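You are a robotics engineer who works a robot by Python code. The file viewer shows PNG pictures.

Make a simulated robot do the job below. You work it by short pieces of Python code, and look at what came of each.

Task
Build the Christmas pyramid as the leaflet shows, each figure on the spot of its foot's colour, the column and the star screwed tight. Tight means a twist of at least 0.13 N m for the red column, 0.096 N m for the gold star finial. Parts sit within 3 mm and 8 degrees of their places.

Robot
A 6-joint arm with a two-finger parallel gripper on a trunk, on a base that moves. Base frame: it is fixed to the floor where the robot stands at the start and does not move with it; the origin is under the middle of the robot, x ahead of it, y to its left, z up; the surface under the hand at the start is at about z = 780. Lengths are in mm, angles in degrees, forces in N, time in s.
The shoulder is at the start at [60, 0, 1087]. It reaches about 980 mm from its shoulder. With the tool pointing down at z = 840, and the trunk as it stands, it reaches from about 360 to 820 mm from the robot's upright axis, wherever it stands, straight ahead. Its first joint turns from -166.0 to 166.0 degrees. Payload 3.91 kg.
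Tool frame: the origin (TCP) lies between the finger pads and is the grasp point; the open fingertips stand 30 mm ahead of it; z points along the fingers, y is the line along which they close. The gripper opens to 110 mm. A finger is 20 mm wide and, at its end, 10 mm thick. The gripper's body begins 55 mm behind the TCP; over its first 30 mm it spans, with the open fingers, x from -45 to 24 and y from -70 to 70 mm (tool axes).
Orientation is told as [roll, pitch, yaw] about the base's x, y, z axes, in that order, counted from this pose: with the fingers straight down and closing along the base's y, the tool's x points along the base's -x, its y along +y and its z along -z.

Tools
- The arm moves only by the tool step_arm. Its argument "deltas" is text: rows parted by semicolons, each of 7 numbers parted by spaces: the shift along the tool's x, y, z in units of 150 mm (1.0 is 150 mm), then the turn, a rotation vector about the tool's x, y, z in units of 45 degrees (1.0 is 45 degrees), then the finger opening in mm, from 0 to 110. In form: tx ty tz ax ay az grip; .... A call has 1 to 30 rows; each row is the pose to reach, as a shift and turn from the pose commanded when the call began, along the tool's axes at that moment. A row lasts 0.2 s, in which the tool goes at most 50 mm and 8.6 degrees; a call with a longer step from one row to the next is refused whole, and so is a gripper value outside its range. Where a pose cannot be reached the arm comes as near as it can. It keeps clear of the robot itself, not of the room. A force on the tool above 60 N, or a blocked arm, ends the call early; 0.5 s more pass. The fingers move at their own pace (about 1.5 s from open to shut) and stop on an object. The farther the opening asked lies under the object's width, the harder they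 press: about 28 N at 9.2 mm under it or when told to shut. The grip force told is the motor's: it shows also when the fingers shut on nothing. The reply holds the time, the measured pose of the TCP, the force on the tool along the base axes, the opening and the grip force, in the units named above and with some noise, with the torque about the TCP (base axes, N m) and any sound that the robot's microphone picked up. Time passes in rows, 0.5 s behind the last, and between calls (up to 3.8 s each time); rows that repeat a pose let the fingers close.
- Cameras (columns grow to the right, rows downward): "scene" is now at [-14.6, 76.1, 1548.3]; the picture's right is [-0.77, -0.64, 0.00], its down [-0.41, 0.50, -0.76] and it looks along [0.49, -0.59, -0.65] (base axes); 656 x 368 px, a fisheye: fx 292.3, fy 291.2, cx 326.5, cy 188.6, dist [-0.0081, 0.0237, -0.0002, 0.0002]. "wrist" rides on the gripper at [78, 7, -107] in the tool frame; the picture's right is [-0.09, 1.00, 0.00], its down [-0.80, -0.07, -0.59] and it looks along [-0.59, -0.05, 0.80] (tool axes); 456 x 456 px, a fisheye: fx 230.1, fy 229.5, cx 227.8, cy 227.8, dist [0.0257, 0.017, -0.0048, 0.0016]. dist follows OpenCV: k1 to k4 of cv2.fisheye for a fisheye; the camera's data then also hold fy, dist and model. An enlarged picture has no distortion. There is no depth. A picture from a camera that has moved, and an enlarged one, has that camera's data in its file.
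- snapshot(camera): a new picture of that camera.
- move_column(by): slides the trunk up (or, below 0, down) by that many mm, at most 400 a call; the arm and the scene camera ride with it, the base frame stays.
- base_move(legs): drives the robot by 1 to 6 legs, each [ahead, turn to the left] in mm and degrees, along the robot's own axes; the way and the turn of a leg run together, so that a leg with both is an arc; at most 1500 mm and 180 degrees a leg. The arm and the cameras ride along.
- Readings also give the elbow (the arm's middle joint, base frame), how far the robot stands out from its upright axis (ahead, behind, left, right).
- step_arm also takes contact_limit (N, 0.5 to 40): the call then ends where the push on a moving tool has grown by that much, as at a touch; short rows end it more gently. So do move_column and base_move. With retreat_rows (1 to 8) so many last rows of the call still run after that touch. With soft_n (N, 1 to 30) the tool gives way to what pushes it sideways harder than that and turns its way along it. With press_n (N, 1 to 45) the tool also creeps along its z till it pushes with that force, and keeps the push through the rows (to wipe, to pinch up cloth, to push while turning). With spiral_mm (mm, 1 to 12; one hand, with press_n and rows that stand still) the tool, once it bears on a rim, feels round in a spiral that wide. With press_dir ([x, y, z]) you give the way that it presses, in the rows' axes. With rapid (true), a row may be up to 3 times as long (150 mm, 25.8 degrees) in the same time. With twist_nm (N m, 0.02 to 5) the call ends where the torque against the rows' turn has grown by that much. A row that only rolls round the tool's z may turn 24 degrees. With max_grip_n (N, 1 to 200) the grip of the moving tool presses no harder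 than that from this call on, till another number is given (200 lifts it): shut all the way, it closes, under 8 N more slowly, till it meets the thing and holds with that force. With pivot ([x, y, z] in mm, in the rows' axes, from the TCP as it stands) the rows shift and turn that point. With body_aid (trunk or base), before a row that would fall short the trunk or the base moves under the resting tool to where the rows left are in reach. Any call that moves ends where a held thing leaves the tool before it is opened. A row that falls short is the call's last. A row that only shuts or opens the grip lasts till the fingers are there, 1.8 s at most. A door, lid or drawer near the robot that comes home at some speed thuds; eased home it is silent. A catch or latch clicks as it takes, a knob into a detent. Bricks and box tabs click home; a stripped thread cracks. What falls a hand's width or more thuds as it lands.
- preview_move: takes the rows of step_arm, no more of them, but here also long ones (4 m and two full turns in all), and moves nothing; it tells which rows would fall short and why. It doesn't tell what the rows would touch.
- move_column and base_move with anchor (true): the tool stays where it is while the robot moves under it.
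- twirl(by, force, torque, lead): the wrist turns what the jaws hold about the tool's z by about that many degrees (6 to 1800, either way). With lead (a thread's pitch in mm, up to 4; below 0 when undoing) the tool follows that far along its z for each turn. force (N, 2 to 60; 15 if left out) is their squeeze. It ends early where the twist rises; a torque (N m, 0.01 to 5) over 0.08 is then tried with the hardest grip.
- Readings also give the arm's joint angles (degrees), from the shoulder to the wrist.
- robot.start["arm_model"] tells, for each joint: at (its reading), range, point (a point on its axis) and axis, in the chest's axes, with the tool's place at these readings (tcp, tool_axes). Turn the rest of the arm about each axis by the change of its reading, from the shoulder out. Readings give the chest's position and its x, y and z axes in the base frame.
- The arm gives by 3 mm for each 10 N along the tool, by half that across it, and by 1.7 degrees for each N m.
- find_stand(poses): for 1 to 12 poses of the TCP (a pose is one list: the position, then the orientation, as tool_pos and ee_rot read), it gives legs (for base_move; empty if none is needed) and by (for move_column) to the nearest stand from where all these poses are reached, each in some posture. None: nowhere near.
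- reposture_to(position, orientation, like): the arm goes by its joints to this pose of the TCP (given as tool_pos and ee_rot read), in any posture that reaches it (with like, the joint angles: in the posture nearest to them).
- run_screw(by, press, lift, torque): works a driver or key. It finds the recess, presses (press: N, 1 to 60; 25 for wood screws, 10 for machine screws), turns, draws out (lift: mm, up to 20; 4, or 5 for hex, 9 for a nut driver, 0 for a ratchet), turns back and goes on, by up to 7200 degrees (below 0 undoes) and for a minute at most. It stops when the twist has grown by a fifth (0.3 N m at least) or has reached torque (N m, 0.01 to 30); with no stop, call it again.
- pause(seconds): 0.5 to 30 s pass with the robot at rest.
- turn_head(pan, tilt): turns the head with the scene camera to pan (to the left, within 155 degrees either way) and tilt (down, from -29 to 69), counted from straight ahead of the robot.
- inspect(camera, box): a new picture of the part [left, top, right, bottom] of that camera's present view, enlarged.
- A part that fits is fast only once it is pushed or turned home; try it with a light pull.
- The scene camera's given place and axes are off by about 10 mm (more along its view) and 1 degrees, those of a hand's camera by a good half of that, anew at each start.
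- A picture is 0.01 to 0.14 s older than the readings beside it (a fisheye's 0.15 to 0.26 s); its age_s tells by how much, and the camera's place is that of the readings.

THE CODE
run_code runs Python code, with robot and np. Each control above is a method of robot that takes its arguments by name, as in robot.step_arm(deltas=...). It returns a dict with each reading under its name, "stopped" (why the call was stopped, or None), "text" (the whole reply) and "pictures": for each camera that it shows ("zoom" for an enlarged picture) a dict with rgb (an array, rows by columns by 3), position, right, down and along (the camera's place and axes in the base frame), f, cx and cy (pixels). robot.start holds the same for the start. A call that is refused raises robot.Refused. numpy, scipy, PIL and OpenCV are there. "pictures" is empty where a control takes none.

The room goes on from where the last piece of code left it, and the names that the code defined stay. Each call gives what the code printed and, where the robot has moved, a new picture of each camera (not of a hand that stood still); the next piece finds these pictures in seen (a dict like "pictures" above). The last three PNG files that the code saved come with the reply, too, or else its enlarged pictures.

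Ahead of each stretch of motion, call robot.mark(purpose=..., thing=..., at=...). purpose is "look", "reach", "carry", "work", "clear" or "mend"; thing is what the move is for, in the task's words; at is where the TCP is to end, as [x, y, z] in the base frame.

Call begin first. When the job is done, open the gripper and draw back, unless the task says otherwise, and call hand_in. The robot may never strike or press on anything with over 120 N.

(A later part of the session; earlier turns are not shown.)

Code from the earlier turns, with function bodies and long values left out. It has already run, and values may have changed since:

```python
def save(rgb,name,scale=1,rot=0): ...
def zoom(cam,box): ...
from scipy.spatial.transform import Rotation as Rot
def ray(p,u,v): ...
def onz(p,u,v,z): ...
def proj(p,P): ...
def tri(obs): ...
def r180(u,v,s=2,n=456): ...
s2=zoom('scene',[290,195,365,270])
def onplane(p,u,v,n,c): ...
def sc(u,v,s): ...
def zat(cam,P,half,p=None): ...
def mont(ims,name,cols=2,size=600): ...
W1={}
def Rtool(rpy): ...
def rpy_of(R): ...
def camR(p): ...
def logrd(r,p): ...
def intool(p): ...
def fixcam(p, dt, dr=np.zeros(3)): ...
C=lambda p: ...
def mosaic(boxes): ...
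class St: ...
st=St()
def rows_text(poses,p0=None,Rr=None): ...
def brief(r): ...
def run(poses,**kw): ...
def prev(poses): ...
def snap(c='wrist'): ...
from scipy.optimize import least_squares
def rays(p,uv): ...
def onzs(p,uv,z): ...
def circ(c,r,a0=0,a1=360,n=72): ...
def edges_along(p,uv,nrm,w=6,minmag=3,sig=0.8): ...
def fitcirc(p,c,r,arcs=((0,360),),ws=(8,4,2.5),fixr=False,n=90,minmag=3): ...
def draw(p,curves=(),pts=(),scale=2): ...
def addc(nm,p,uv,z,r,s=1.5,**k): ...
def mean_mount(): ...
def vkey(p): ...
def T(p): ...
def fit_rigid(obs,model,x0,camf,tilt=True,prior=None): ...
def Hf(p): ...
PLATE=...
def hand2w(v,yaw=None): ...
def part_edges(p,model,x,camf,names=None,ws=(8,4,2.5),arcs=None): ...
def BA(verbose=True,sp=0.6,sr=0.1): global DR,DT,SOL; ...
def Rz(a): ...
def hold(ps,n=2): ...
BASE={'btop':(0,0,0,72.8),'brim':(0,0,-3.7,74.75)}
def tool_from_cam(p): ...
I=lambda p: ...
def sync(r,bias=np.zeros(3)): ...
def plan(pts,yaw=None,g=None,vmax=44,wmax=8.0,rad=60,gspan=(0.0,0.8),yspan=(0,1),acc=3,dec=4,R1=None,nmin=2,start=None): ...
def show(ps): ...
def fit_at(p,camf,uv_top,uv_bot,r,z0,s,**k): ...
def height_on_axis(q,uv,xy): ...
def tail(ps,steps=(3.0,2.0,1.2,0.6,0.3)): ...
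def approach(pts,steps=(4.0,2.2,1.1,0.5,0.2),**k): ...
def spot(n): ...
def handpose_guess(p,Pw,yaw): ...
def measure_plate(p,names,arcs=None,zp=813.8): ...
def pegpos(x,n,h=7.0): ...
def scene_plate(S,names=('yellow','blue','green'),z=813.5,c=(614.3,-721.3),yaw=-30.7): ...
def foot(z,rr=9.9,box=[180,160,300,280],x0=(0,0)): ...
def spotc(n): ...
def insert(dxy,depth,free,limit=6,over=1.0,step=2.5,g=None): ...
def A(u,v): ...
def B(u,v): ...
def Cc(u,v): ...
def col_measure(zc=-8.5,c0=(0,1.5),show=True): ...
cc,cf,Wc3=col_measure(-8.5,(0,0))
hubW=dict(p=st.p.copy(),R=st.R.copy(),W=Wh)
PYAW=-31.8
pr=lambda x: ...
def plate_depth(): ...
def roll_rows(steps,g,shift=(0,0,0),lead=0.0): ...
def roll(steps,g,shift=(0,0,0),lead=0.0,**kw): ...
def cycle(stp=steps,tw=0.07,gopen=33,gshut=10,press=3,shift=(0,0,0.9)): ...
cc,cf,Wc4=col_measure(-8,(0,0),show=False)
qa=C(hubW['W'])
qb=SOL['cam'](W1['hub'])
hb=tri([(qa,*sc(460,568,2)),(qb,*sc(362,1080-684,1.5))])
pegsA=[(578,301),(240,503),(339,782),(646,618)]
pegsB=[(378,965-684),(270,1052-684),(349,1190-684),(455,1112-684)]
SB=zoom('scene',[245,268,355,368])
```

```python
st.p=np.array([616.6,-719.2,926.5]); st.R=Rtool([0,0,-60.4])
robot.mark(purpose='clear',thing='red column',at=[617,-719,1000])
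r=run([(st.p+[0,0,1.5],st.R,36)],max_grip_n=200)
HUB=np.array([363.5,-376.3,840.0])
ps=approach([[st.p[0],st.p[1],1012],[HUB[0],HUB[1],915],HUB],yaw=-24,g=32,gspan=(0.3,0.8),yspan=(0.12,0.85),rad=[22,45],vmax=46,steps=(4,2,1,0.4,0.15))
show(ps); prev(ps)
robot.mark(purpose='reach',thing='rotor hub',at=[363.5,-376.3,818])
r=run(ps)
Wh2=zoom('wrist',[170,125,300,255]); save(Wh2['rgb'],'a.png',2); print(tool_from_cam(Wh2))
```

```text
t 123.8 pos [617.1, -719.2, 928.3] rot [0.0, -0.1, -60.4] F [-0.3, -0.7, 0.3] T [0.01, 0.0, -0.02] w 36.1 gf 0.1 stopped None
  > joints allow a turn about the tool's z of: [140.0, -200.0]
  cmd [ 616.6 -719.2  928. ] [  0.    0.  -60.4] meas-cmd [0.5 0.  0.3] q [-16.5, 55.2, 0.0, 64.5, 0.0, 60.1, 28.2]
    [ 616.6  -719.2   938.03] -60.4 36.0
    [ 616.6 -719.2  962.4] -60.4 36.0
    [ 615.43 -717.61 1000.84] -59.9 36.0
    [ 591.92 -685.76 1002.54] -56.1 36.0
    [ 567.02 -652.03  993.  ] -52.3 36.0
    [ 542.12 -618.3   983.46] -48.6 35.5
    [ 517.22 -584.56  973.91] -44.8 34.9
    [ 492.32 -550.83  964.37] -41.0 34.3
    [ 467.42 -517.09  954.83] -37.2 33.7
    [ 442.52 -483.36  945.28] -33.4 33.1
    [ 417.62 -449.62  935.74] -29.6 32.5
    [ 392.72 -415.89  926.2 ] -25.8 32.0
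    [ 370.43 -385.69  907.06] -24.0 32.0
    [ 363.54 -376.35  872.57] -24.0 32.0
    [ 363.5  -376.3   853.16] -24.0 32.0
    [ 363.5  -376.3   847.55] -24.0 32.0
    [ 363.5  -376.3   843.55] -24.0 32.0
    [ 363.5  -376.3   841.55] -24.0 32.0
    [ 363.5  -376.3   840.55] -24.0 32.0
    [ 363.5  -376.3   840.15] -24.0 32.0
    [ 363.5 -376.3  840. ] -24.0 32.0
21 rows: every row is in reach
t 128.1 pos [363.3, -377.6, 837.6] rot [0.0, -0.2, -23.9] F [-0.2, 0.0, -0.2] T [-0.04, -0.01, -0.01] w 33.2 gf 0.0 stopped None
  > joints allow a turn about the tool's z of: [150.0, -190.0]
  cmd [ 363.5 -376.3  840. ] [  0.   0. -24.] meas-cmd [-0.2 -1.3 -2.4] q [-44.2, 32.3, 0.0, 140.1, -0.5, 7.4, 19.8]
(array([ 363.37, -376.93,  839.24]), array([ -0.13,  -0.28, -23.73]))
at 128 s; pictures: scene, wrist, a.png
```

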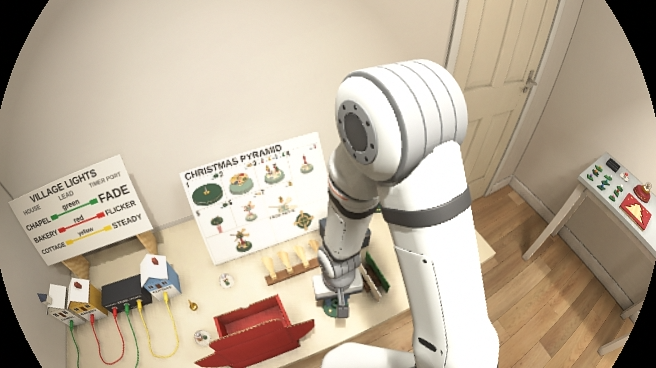

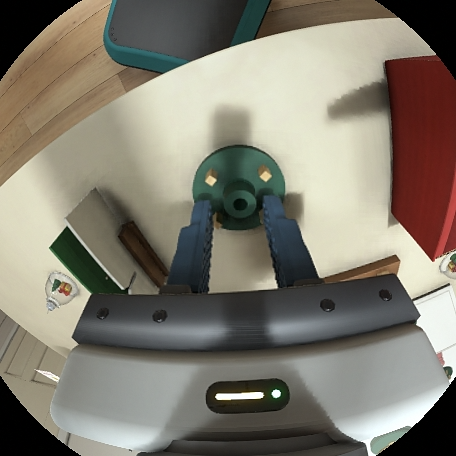

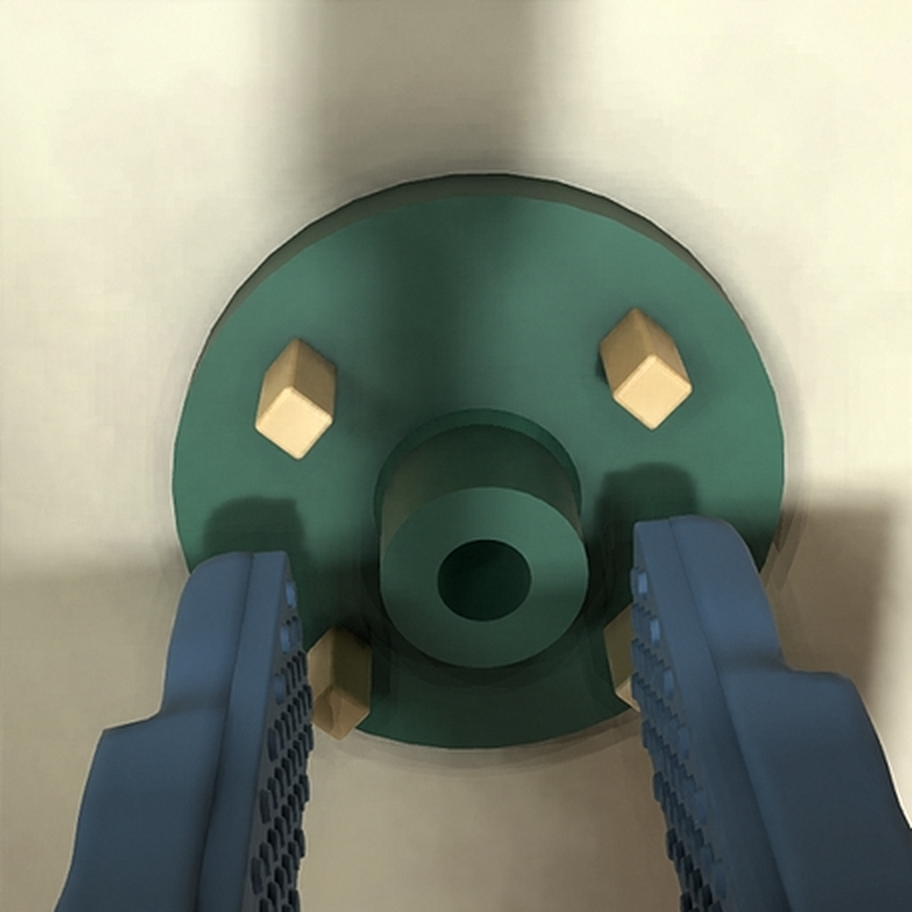

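```python
q=Hf(Wh2)
c0=onz(q,*sc(484,580,2),-35)
fh=fitcirc(q,c0,4.96,ws=(5,3,2)); fb=fitcirc(q,fh['c'],10.9,ws=(4,2),minmag=1.2)
print(fh['c'],fh['r'],fh['rms'],fb['c'],fb['r'],fb['rms'])
xh,e=fit_rigid([('h',Wh2,fh['E']),('b',Wh2,fb['E'])],{'h':(0,0,0,4.96),'b':(0,0,0,10.97)},[*c0,0],Hf,False,prior=lambda x:[x[3]]); print('boss top',xh,e)
for z in (-53,-54,-55):
    fr=fitcirc(q,[xh[0],xh[1],z],36,ws=(6,3,1.5),arcs=((-20,20),(80,115),(245,280)),n=200,minmag=1.2); print('rim',fr['c'],fr['r'],fr['n'],fr['rms'])
fr2=fitcirc(q,[xh[0],xh[1],-54],fr['r'],ws=(4,2,1.5),arcs=((130,230),),n=200,minmag=1,fixr=True); print('near top edge',fr2['c'])
fr3=fitcirc(q,[xh[0],xh[1],-60],fr['r'],ws=(4,2,1.5),arcs=((130,230),),n=200,minmag=1,fixr=True); print('near bottom edge',fr3['c'])
for z in (-37,-38,-39,-40):
    a_,b_=onz(q,*sc(294,423,2),z),onz(q,*sc(652,392,2),z); print(z,a_,b_,np.linalg.norm(a_-b_),np.hypot(*(a_-xh[:3])[:2]),np.hypot(*(b_-xh[:3])[:2]),np.degrees(np.arctan2(*(b_-a_)[1::-1])))
save(draw(q,pts=[fh['E'],fb['E'],fr['E'],fr2['E'],fr3['E']]),'a.png')
```

```text
[ -1.19   2.16 -35.  ] 4.986184433061194 0.023662983110025126 [ -1.2    2.15 -35.  ] 11.024263954458178 0.036647931819622184
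boss top [ -1.59   2.15 -34.33  -0.  ] 0.03086982189056885
rim [ -0.82   2.16 -53.  ] 35.290198506319506 60 0.04413894808977328
rim [ -0.3    2.17 -54.  ] 35.51963745135368 60 0.04444351266304826
rim [  0.22   2.18 -55.  ] 35.749064572635845 60 0.0447191940406278
near top edge [ -2.08   2.06 -54.  ]
near bottom edge [ -0.54   2.15 -60.  ]
-37 [-19.96 -15.72 -37.  ] [-19.99  20.06 -37.  ] 35.78330317726724 25.632287344916875 25.680051906192112 90.05387568038748
-38 [-19.52 -15.84 -38.  ] [-19.55  20.2  -38.  ] 36.0429499226961 25.402892481446873 25.466308057976182 90.05387568038746
-39 [-19.08 -15.96 -39.  ] [-19.11  20.34 -39.  ] 36.302596668124956 25.179657670851938 25.259195512283593 90.05387568038746
-40 [-18.64 -16.08 -40.  ] [-18.67  20.48 -40.  ] 36.562243413553816 24.96274817652125 25.058878693524896 90.05387568038745
at 128 s; pictures: a.png
```

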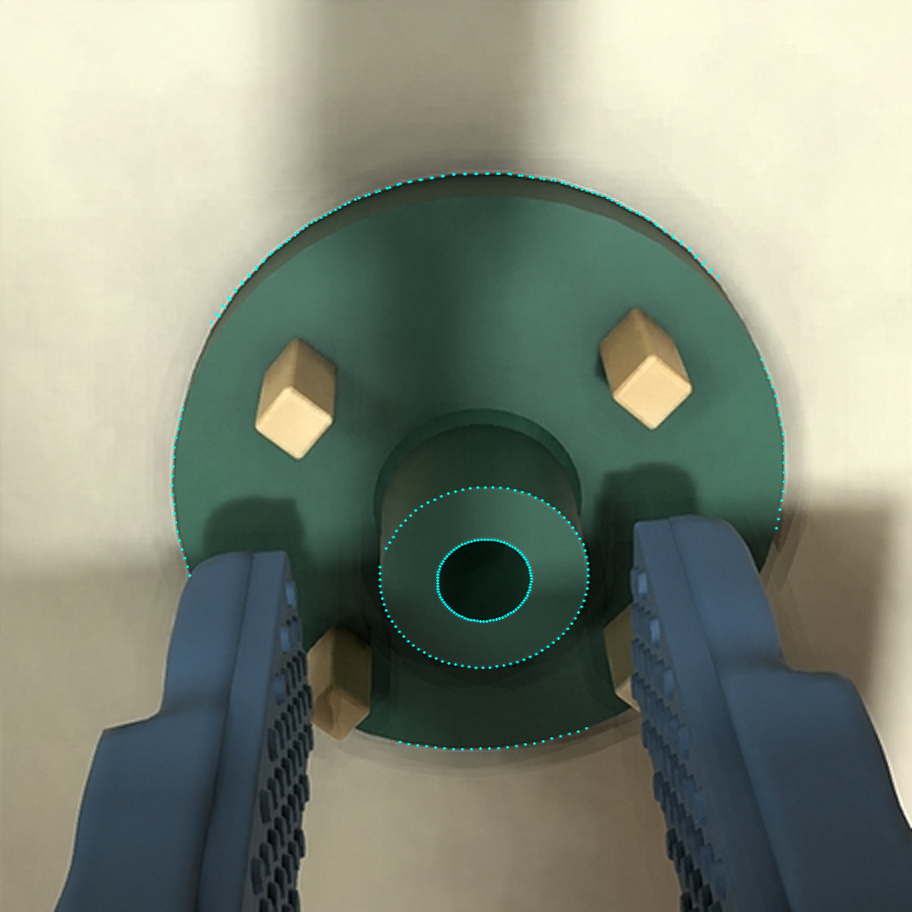

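```python
tg=hand2w([-1.6,2.15,-18.0])
ps=[(tg+[0,0,d],st.R,32) for d in (16,11.5,6,2,0.4)]+[(tg,st.R,30),(tg,st.R,9),(tg,st.R,9)]
ps[0]=(ps[0][0]*0.75+np.array([st.p[0],st.p[1],ps[0][0][2]])*0.25,st.R,32)
r=run(ps)
HUBM={'rim':(0,0,0,34.97),'boss':(0,0,17.5,10.97),'hole':(0,0,17.5,4.96)}
def hub_inhand(g=(0,0,-33.5)):
    W=zoom('wrist',[175,145,305,275]); q=Hf(W); g=np.array(g,float)
    fh=fitcirc(q,g+[0,0,17.5],4.96,ws=(8,3,2),minmag=1); print('hole',fh['c'],round(fh['r'],2),fh['n'],round(fh['rms'],3))
    fr=fitcirc(q,[fh['c'][0],fh['c'][1],g[2]],34.97,ws=(3,2),arcs=((85,125),(235,275)),n=200,minmag=1); print('rim',fr['c'],round(fr['r'],2),fr['n'],round(fr['rms'],3))
    x,e=fit_rigid([('hole',W,fh['E']),('rim',W,fr['E'])],HUBM,[*g,0],Hf,False,prior=lambda x:[x[3]]); print('hub',x[:3],round(e,3))
    return x[:3],draw(q,pts=[fh['E'],fr['E']]),W
xh,im,Wh3=hub_inhand(); save(im,'a.png')
```

```text
t 130.6 pos [363.3, -374.9, 821.6] rot [0.0, -0.1, -24.0] F [0.2, 0.3, 1.6] T [-0.02, -0.01, -0.01] w 20.7 gf 28.4 stopped None
  > mean force: [-0.14, -0.14, 0.13]
  > joints allow a turn about the tool's z of: [160.0, -200.0]
  cmd [ 362.91 -373.69  822.  ] [  0.   0. -24.] meas-cmd [ 0.39 -1.21 -0.4 ] q [-44.7, 35.4, 0.0, 139.8, -0.7, 4.7, 20.5]
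hole [  0.62  -0.05 -16.  ] 4.99 90 0.038
rim [  0.62  -0.07 -33.5 ] 35.22 40 0.072
hub [  0.03  -0.06 -32.64] 0.053
at 131 s; pictures: scene, wrist, a.png
```

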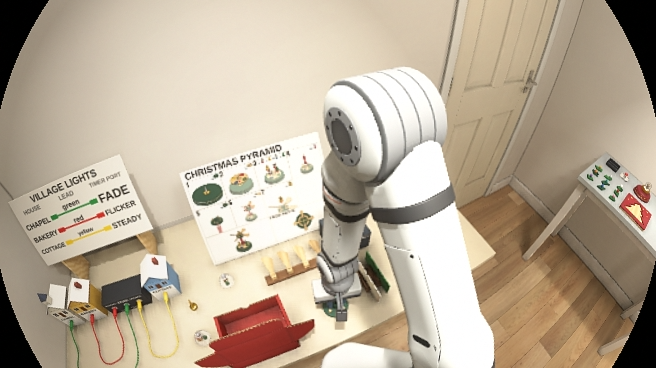

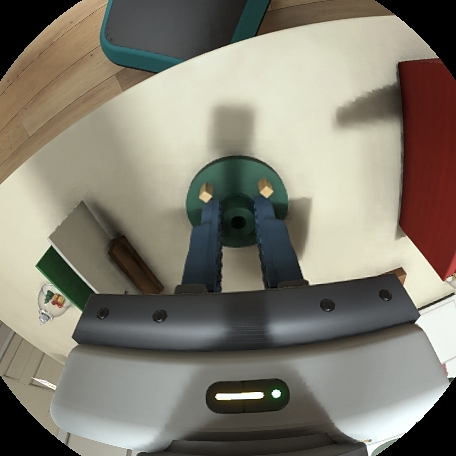

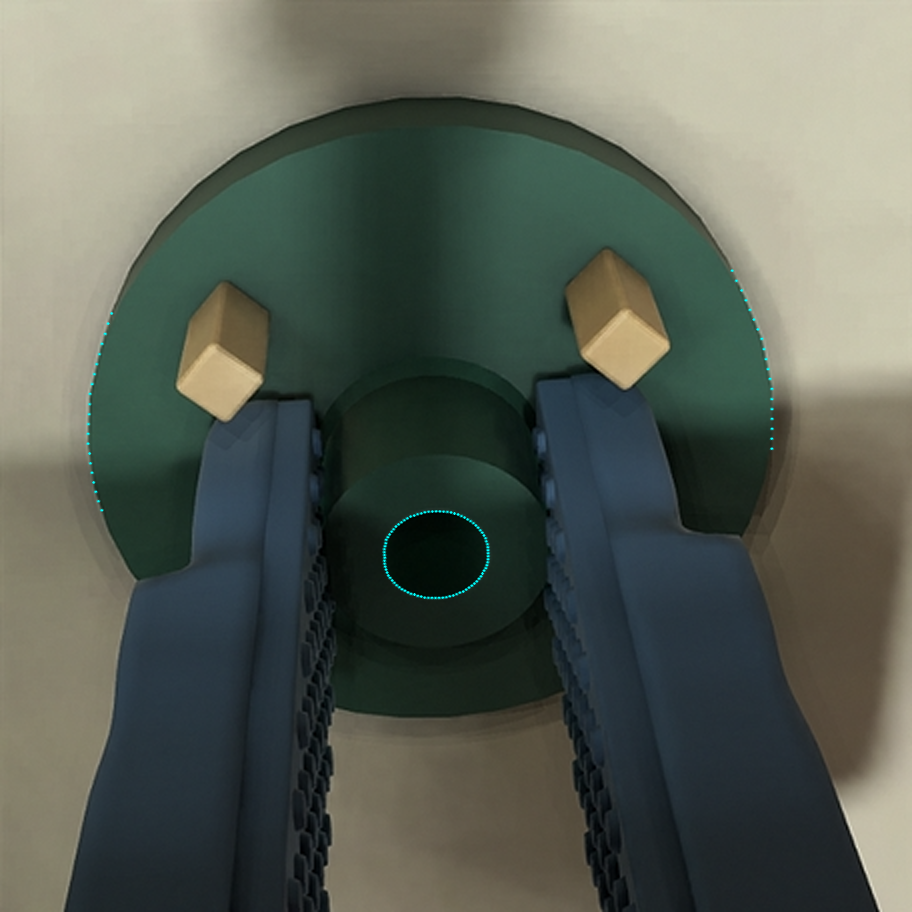

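```python
tg=np.array([616.4,-719.6,1004.0])
ps=approach([[st.p[0],st.p[1],905],[560,-644,1026],[tg[0],tg[1],1026],tg],yaw=0,yspan=(0.25,0.92),rad=[45,40,10],vmax=42)
show(ps); prev(ps)
robot.mark(purpose='carry',thing='rotor hub',at=[616.4,-719.6,963])
r=run(ps)
Wp=zoom('wrist',[160,75,310,225]); save(Wp['rgb'],'b.png',2); print(tool_from_cam(Wp))
save(zoom('scene',[345,135,415,205])['rgb'],'c.png',1.3)
xh,im,Wh4=hub_inhand((0,0,-32.7))
```

```text
[ 362.91 -373.69  831.44] -24.0 9.0
    [ 362.91 -373.69  854.37] -24.0 9.0
    [ 366.53 -378.64  889.9 ] -24.0 9.0
    [ 383.45 -401.85  917.2 ] -24.0 9.0
    [ 405.78 -432.48  931.32] -22.9 9.0
    [ 428.19 -463.22  945.08] -20.1 9.0
    [ 450.61 -493.96  958.84] -17.4 9.0
    [ 473.02 -524.71  972.6 ] -14.7 9.0
    [ 495.44 -555.45  986.36] -12.0 9.0
    [ 517.85 -586.19 1000.12] -9.2 9.0
    [ 540.27 -616.94 1013.84] -6.5 9.0
    [ 563.51 -648.58 1023.44] -3.8 9.0
    [ 587.56 -680.95 1026.  ] -1.1 9.0
    [ 608.44 -708.93 1026.  ] 0.0 9.0
    [ 616.37 -719.56 1017.27] 0.0 9.0
    [ 616.4 -719.6 1012. ] 0.0 9.0
    [ 616.4 -719.6 1008. ] 0.0 9.0
    [ 616.4 -719.6 1005.8] 0.0 9.0
    [ 616.4 -719.6 1004.7] 0.0 9.0
    [ 616.4 -719.6 1004.2] 0.0 9.0
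    [ 616.4 -719.6 1004. ] 0.0 9.0
21 rows: every row is in reach
t 135.0 pos [616.6, -719.7, 1003.6] rot [-0.1, -0.3, 0.2] F [-0.1, -0.1, -0.3] T [-0.02, 0.01, 0.01] w 20.7 gf 27.4 stopped None
  > joints allow a turn about the tool's z of: [200.0, -140.0]
  cmd [ 616.4 -719.6 1004. ] [0. 0. 0.] meas-cmd [ 0.2 -0.1 -0.4] q [-16.5, 50.4, 0.0, 61.7, 0.1, 67.6, -32.5]
(array([ 615.61, -718.87, 1003.77]), array([-0.04, -0.31,  0.21]))
hole [  0.09  -0.07 -15.2 ] 4.96 90 0.02
rim [  0.15  -0.07 -32.7 ] 34.99 43 0.074
hub [  0.07  -0.07 -32.67] 0.044
at 135 s; pictures: scene, wrist, b.png, c.png
```

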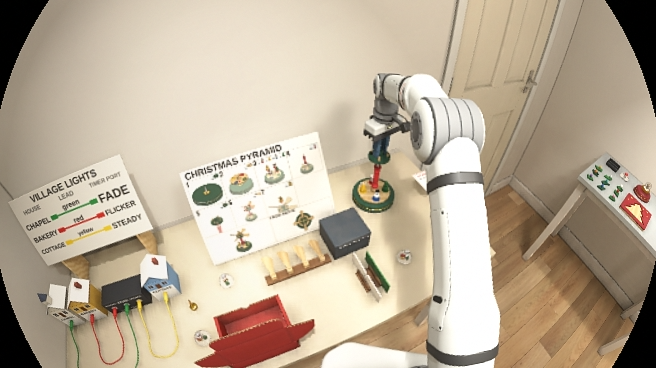

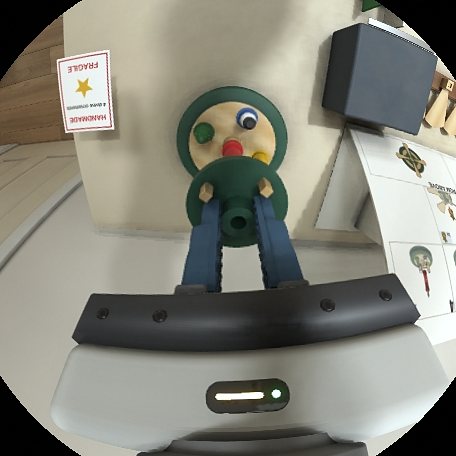

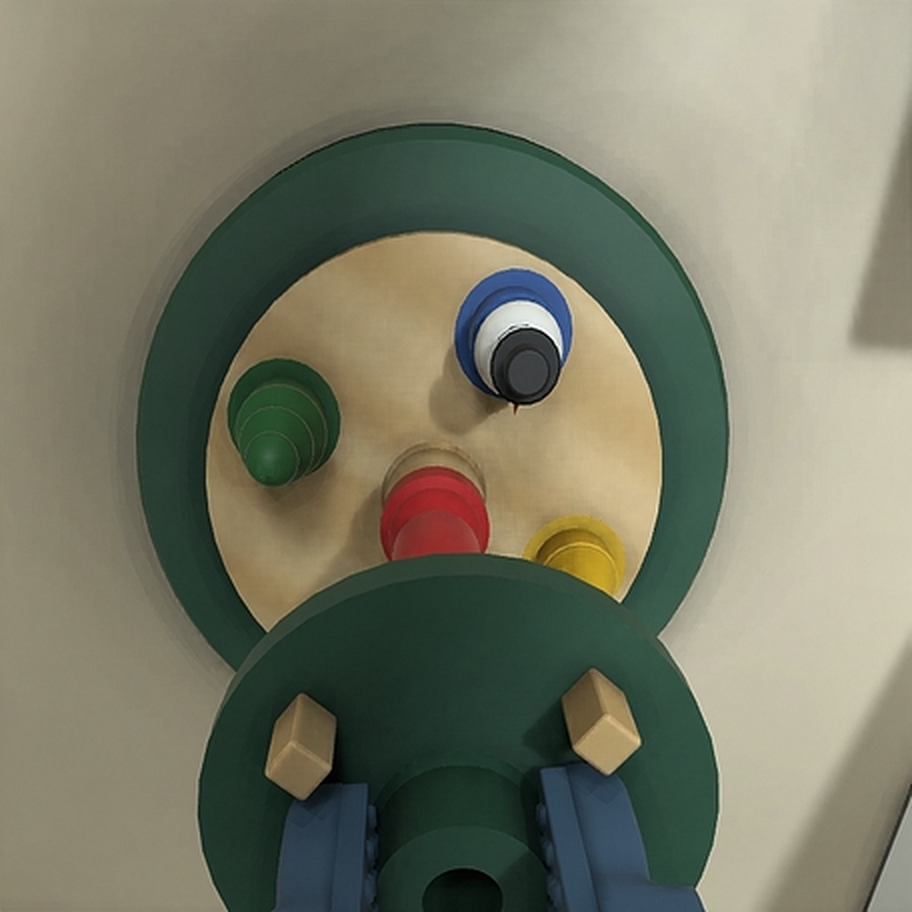

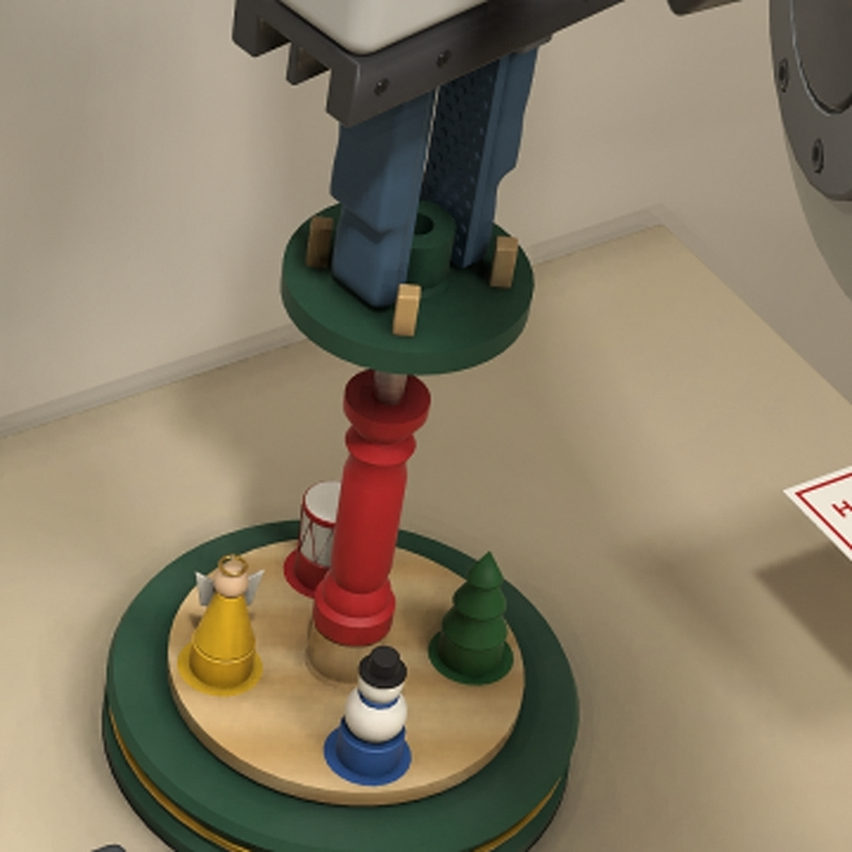

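```python
Wp=zoom('wrist',[172,80,292,200])
g=handpose_guess(Wp,[617.6,-719.6,812.5],PYAW); q=Hf(Wp)
fr=fitcirc(q,g[:3],55.9,ws=(8,3,2),arcs=((55,305),),n=150); print('plate rim',fr['c'],fr['r'],fr['n'],fr['rms'])
fo=fitcirc(q,g[:3]-[0,0,11.5],74.75,ws=(8,3,2),arcs=((45,130),(230,315)),n=150); print('base rim',fo['c'],fo['r'],fo['n'],fo['rms'])
fi=fitcirc(q,[*fo['c'][:2],g[2]-8],fo['r']-1.9,ws=(2,1.5),arcs=((120,240),),n=150,minmag=0.8,fixr=True)
obp=[('rim',Wp,fr['E'])]; obb=[('brim',Wp,fo['E']),('btop',Wp,fi['E'])]
print('plate',fit_rigid(obp,PLATE,[*g[:3],0],Hf,False,prior=pr)); print('base',fit_rigid(obb,BASE,[*g[:3],0],Hf,False,prior=pr))
xpw,e=fit_rigid(obp,PLATE,[616,-720,813,0],C,False,prior=pr); xbw,e=fit_rigid(obb,BASE,[616,-720,805,0],C,False,prior=pr)
tp,rp=tool_from_cam(Wp); hw=tp+Rot.from_euler('xyz',rp,degrees=True).as_matrix()@np.array([0.07,-0.07,-39]); print('world plate',xpw,'base',xbw,'hub bottom',hw)
Wq=zoom('wrist',[195,110,271,186]); fc_=fitcirc(C(Wq),[*xbw[:2],xpw[2]+19.3],12.45,ws=(5,3,2),arcs=((120,240),),fixr=True); print('column foot',fc_['c'],fc_['rms'])
Sx=zoom('scene',[358,140,402,184])
dz=813.4-xpw[2]
f1=fitcirc(Sx,[615.5,-721.5,813.4+111.3],12.42,ws=(8,4,2),arcs=((40,270),),fixr=True,minmag=1.2); print('scene cap',f1['c'],f1['rms'])
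f2=fitcirc(Sx,[f1['c'][0],f1['c'][1],hw[2]+dz],34.97,ws=(10,4,2),arcs=((70,225),),fixr=True); print('scene hub bottom',f2['c'],f2['rms'])
mont([draw(q,pts=[fr['E'],fo['E'],fi['E']]),draw(Sx,pts=[f1['E'],f2['E']])],'a.png',2,684)
```

```text
plate rim [   0.03   -0.45 -191.27] 56.04388138885538 102 0.06301437039313282
base rim [   0.     -0.63 -202.77] 74.87901911835571 64 0.07028783431493964
plate (array([  -0.18,   -0.45, -190.52,   -0.  ]), 0.06254763200488986)
base (array([   0.01,   -0.63, -198.6 ,   -0.  ]), 0.09009253054843352)
world plate [ 616.46 -719.46  813.33    0.  ] base [ 616.72 -719.65  805.26    0.  ] hub bottom [ 615.89 -718.97  964.77]
column foot [ 616.83 -719.62  832.63] 0.05777070094788307
scene cap [ 614.31 -720.02  924.7 ] 0.1380231547751172
scene hub bottom [ 613.06 -718.25  964.84] 0.12880571679968095
at 135 s; pictures: a.png
```

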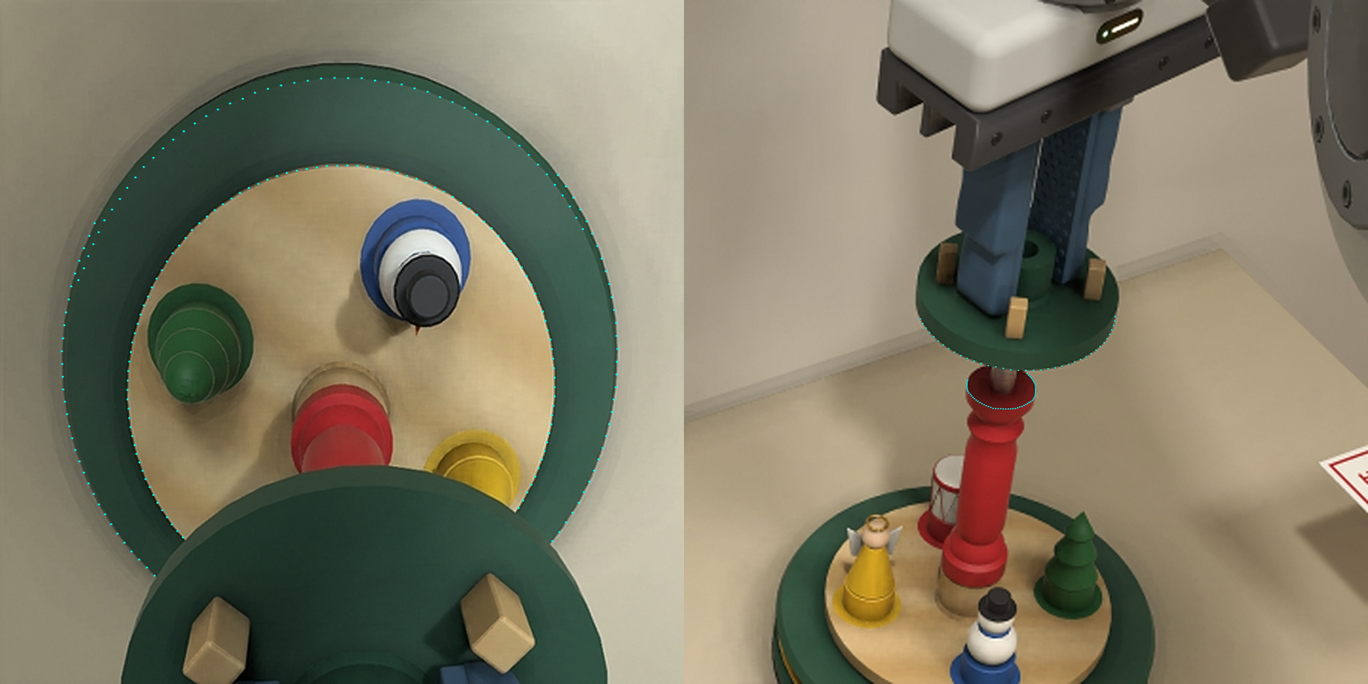

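```python
p0=st.p.copy(); c=p0+[0.75,-0.85,0]; b0=st.last['tool_pos'][2]-p0[2]
ps=[(c-[0,0,d],st.R,9) for d in (1.5,4.5,8,11.5,14.5,17.5,21.5,26,30.5,34.5,37.5,39.5,40.8,41.5)]
r=run(ps,contact_limit=7)
xh,im,Wh5=hub_inhand((0,0,-32.7)); 
mont([im,zoom('scene',[345,135,415,205])],'a.png',2,684)
xp,Wp=plate_depth()
```

```text
t 138.0 pos [617.3, -720.0, 965.4] rot [0.0, -0.3, 0.2] F [-0.9, 0.9, 4.1] T [0.09, 0.07, 0.03] w 20.7 gf 27.7 stopped None
  > joints allow a turn about the tool's z of: [200.0, -140.0]
  cmd [ 617.15 -720.45  962.5 ] [0. 0. 0.] meas-cmd [0.15 0.45 2.9 ] q [-16.4, 52.9, 0.0, 63.1, 0.1, 63.7, -32.6]
hole [ -0.3  -1.  -15.2] 4.03 62 0.102
rim [ -0.15  -0.23 -32.7 ] 34.96 43 0.056
hub [ -0.02  -0.21 -32.7 ] 0.793
plate in hand [  -0.88    0.69 -151.4 ] 0.106
at 138 s; pictures: scene, wrist, a.png
```

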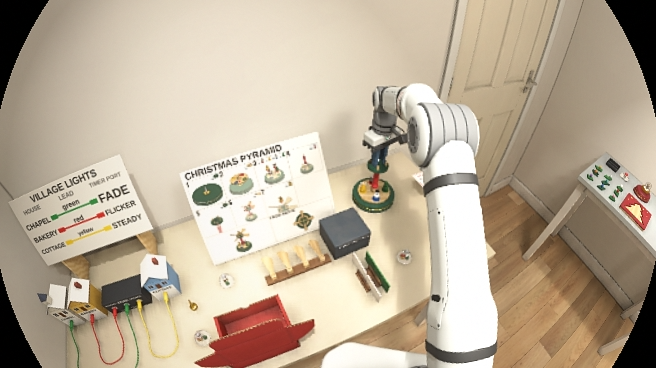

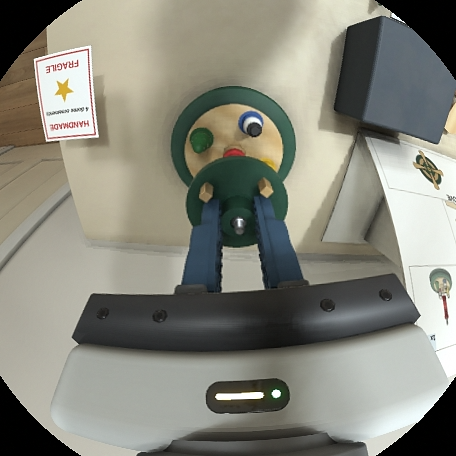

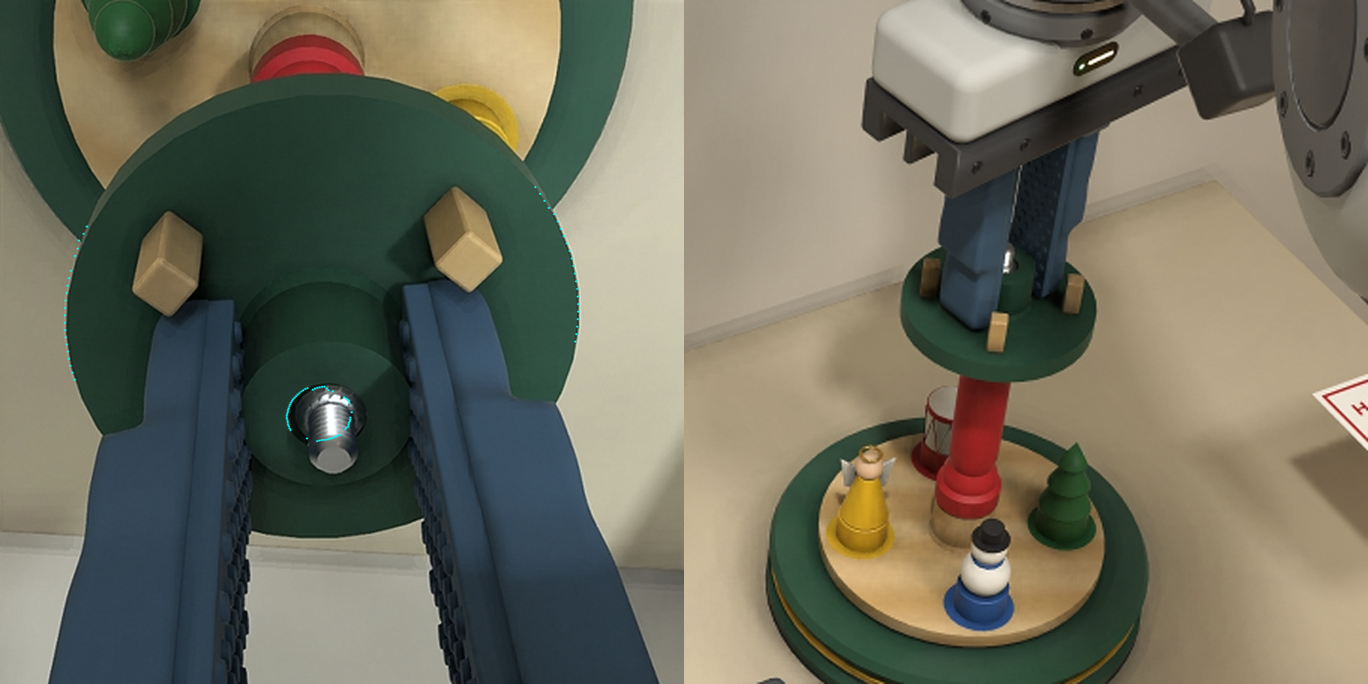

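```python
qr=SOL['cam'](W1['rack']); SR=zoom('scene',[258,232,332,290]); save(SR['rgb'],'b.png',1.5)
save(W1['rack']['rgb'],'a.png',3)
qc=C(Wc4 if False else Wc3)
print(tri([(qr,*sc(803-684,1193-684,1.5)),(qc,*sc(210,452,1.5))]))
print(tri([(qr,*sc(901-684,1098-684,1.5)),(qc,*sc(482,652,1.5))]))
```

```text
(array([ 482.76, -408.58,  862.44]), [11.05, 11.05])
(array([ 492.44, -368.22,  855.99]), [9.5, 9.5])
at 138 s; pictures: b.png, a.png
```

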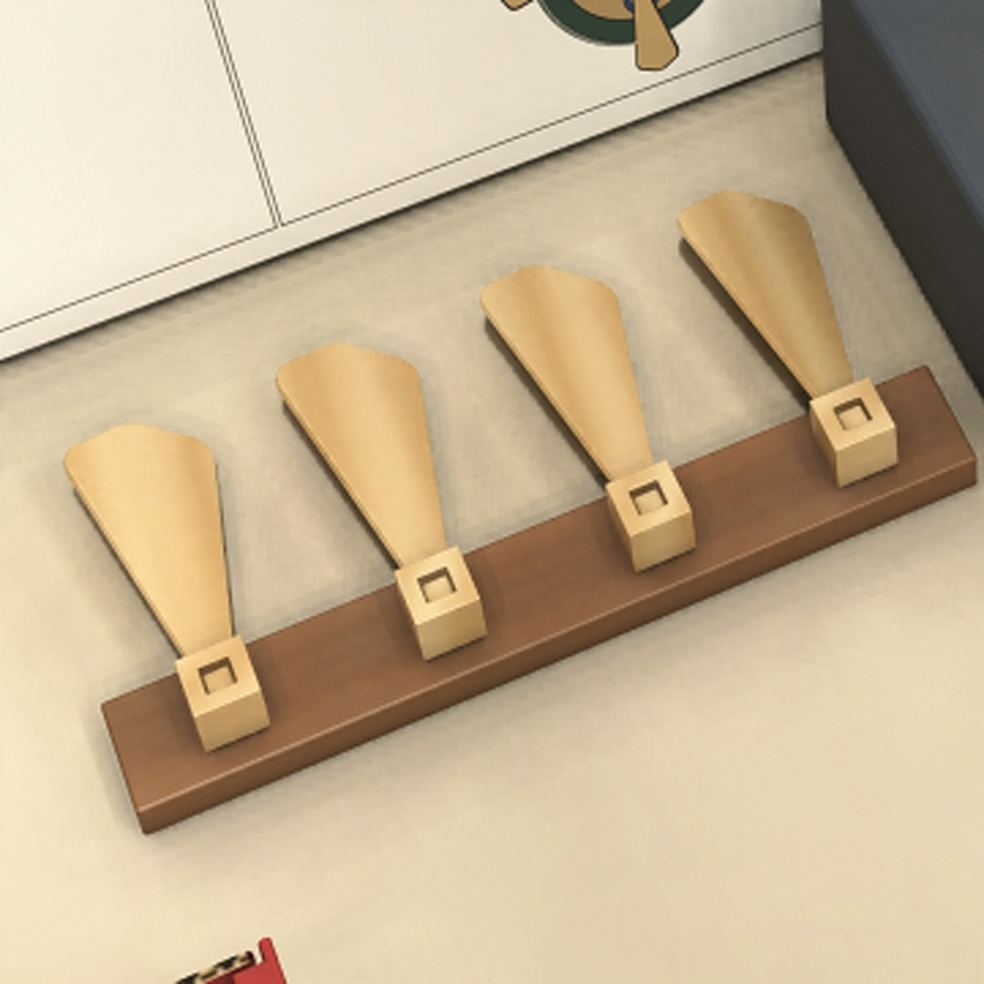

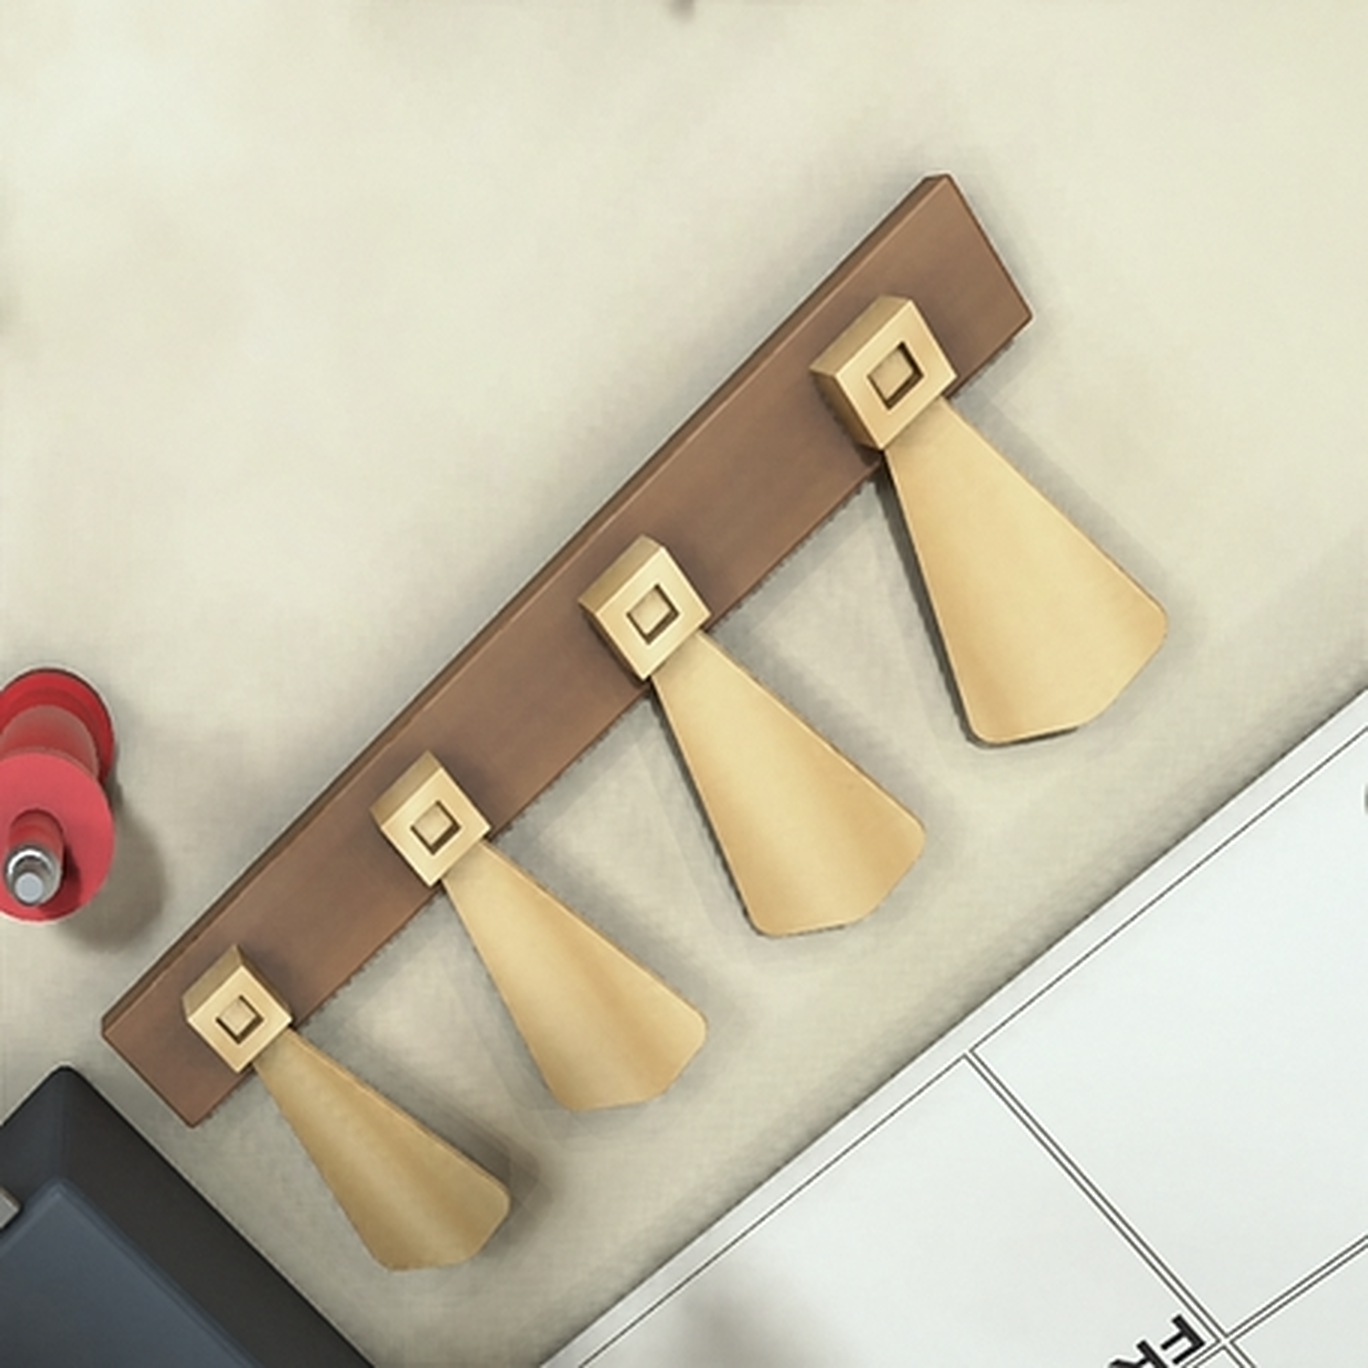

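```python
cen=[(238,1017),(435,823),(651,613),(893,375)]
print(tri([(qr,*sc(*cen[1],3)),(qc,*sc(210,452,1.5))]))
print(tri([(qr,*sc(*cen[2],3)),(qc,*sc(482,652,1.5))]))
def sq_edges(q,x,half,sides=(0,1,2,3),w=3,n=10,frac=0.75,minmag=1.0,Rt=np.eye(3)):
    out=[]
    for k in sides:
        R=Rt@Rz(x[3]+90*k); t=np.linspace(-frac,frac,n)*half
        P=np.array(x[:3])+np.c_[0*t+half,t,0*t]@R.T; uv=proj(q,P); d=uv[-1]-uv[0]; d/=np.linalg.norm(d)
        E=edges_along(q,uv,np.tile([d[1],-d[0]],(n,1)),w,minmag)
        if len(E): out.append((k,E))
    return out
def fitsq(q,x,half,sides=(0,1,2,3),ws=(4,2.5,1.5),fixh=False,**k):
    x=np.array(x,float)
    for w in ws:
        ed=sq_edges(q,x,half,sides,w,**k); Xs=[(k_,onzs(q,E,x[2])) for k_,E in ed]
        def res(v): return np.concatenate([((X-[v[0],v[1],0])@Rz(v[2]+90*k_)[:,0])-(half if fixh else v[3]) for k_,X in Xs])
        s=least_squares(res,[x[0],x[1],x[3],half],loss='cauchy',f_scale=0.1); x[0],x[1],x[3]=s.x[:3]
        if not fixh: half=s.x[3]
    return dict(x=x,half=half,ed=ed,E=np.vstack([E for _,E in ed]),rms=float(np.sqrt(np.mean(s.fun**2))))
BL=[];Es=[]
for c_ in cen:
    P=onz(qr,*sc(*c_,3),804); f=fitsq(qr,[*P,-6],7.0,ws=(2.5,1.5)); print(f['x'],f['half'],f['rms']); BL.append(f['x']); Es.append(f['E'])
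print('tip',onz(qr,*sc(1082,725,3),797),'box corner',onz(qr,*sc(65,1066,3),780),onz(qr,*sc(360,1360,3),780),'box top',onz(qr,*sc(55,1180,3),843),'leaflet',onz(qr,*sc(540,1365,3),780),onz(qr,*sc(1366,685,3),780))
save(draw(qr,pts=Es,scale=3),'a.png')
```

```text
(array([ 511.54, -376.47,  808.3 ]), [0.67, 0.67])
(array([ 519.79, -327.76,  808.6 ]), [0.53, 0.53])
[ 504.18 -426.52  804.     -9.03] 7.423117873127049 0.09829802384301185
[ 512.49 -376.87  804.     -9.39] 7.423917693767265 0.09315089744901535
[ 520.82 -327.24  804.     -9.63] 7.476557932027362 0.14548446260561732
[ 529.05 -277.51  804.    -10.04] 7.425724210506495 0.08465685517641516
tip [ 600.84 -292.44  797.  ] box corner [ 485.07 -460.46  780.  ] [ 579.23 -475.04  780.  ] box top [ 485.94 -463.14  843.  ] leaflet [ 614.   -451.37  780.  ] [ 647.03 -253.43  780.  ]
at 138 s; pictures: a.png
```

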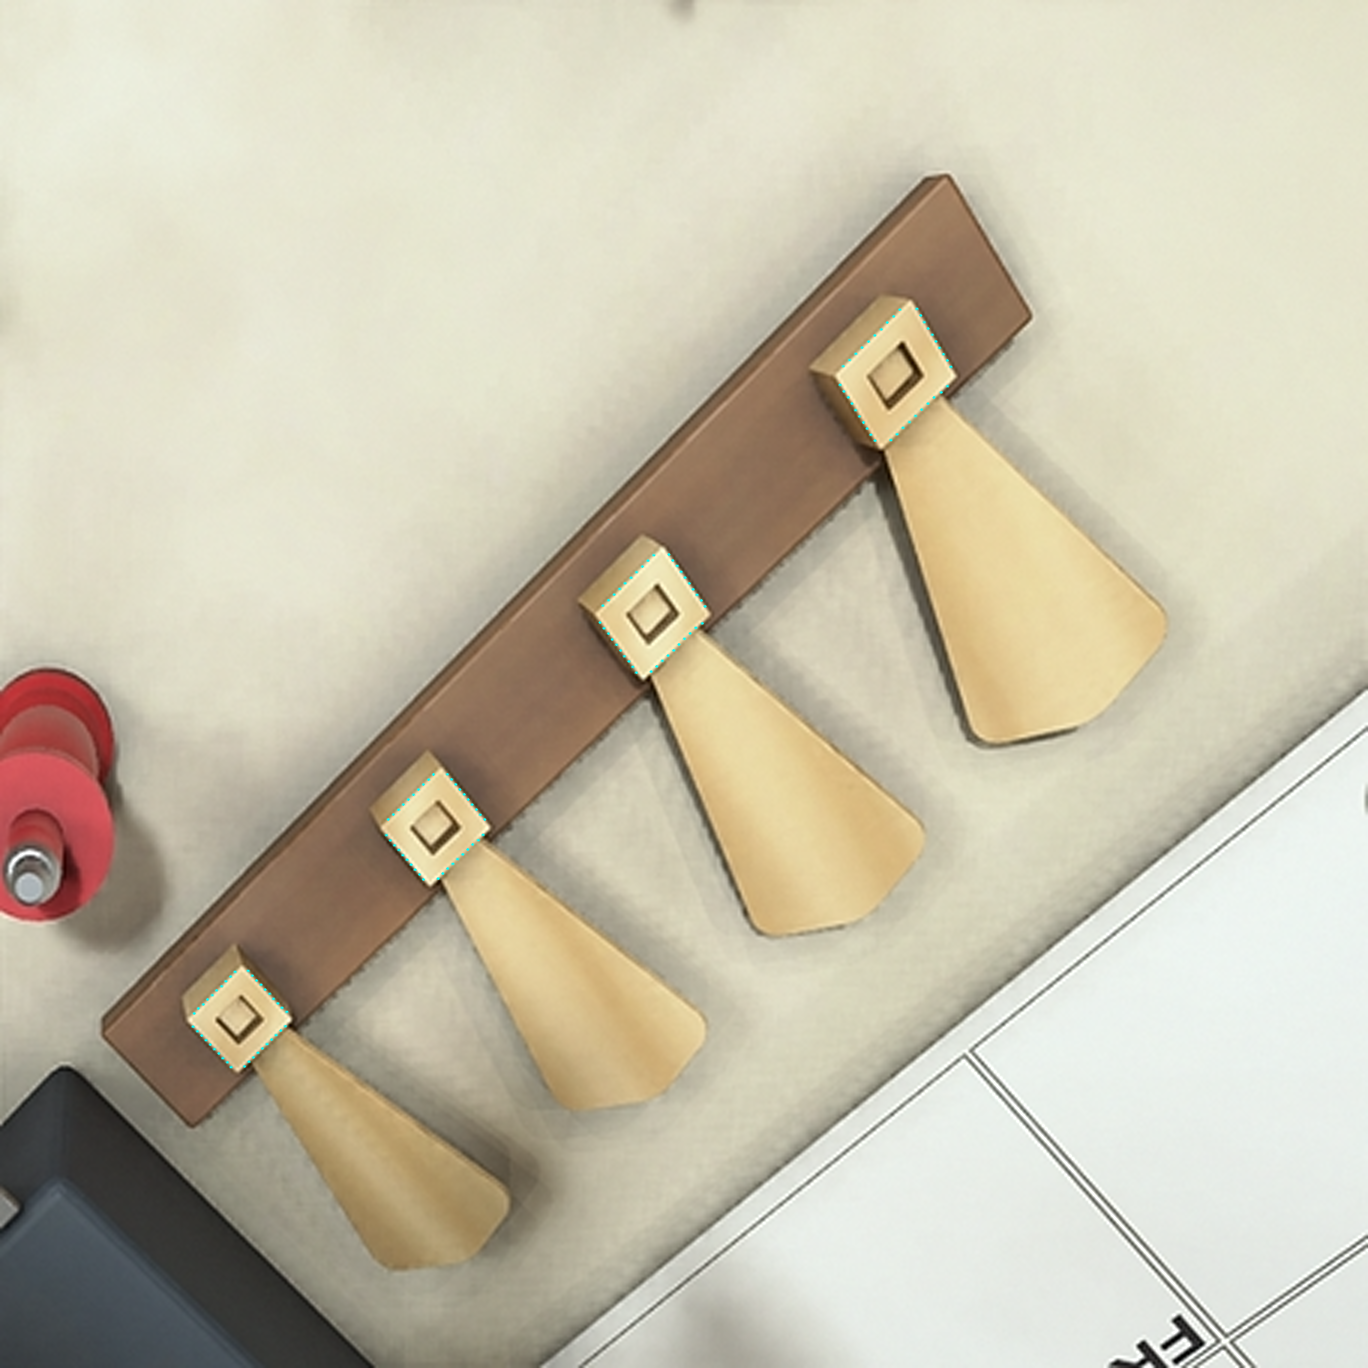

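```python
BLK=[onz(qr,*proj(qr,b_[:3]),807.3) for b_ in BL]; print(BLK)
robot.mark(purpose='clear',thing='rotor hub',at=[617,-720,1010])
r=run([(st.p+[0,0,1.5],st.R,29)])
def reach_block(i,ztop=1015):
    B_=BLK[i]+[0.4,0,0.8]; tg=np.array([B_[0],B_[1],B_[2]+20.0])
    ps=approach([[st.p[0],st.p[1],ztop],[tg[0]*0.55+st.p[0]*0.45,tg[1]*0.55+st.p[1]*0.45,ztop-8],[tg[0],tg[1],895],tg],yaw=-9.5,g=28,yspan=(0.07,0.9),rad=[14,100,35],vmax=48,wmax=8.4,steps=(4,2,1,0.4,0.15))
    prev(ps); robot.mark(purpose='reach',thing='rotor blade',at=(tg-[0,0,3]).tolist()); return run(ps)
r=reach_block(3)
Wb=zoom('wrist',[198,165,274,241]); save(Wb['rgb'],'a.png',2); print(tool_from_cam(Wb))
save(zoom('scene',[345,135,415,205])['rgb'],'c.png',1.3)
```

```text
[array([ 503.49, -425.91,  807.3 ]), array([ 511.74, -376.64,  807.3 ]), array([ 520.  , -327.39,  807.3 ]), array([ 528.17, -278.05,  807.3 ])]
t 138.7 pos [617.6, -720.5, 963.9] rot [0.0, -0.3, 0.2] F [-0.8, -0.5, 0.1] T [-0.02, 0.02, 0.01] w 29.6 gf 0.1 stopped None
  > joints allow a turn about the tool's z of: [200.0, -140.0]
  cmd [ 617.15 -720.45  964.  ] [0. 0. 0.] meas-cmd [ 0.45 -0.05 -0.1 ] q [-16.4, 52.9, 0.0, 63.2, 0.1, 63.6, -32.6]
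20 rows: every row is in reach
t 142.8 pos [528.2, -277.5, 827.4] rot [0.1, -0.3, -9.5] F [0.6, 0.7, -0.6] T [0.0, 0.0, -0.01] w 28.8 gf 0.0 stopped None
  > joints allow a turn about the tool's z of: [150.0, -190.0]
  cmd [ 528.57 -278.05  828.1 ] [ 0.   0.  -9.5] meas-cmd [-0.37  0.55 -0.7 ] q [-57.0, 44.1, 0.0, 110.0, 0.1, 25.8, 17.6]
(array([ 529.21, -278.69,  826.18]), array([ 0.1 , -0.18, -9.42]))
at 143 s; pictures: scene, wrist, a.png, c.png
```

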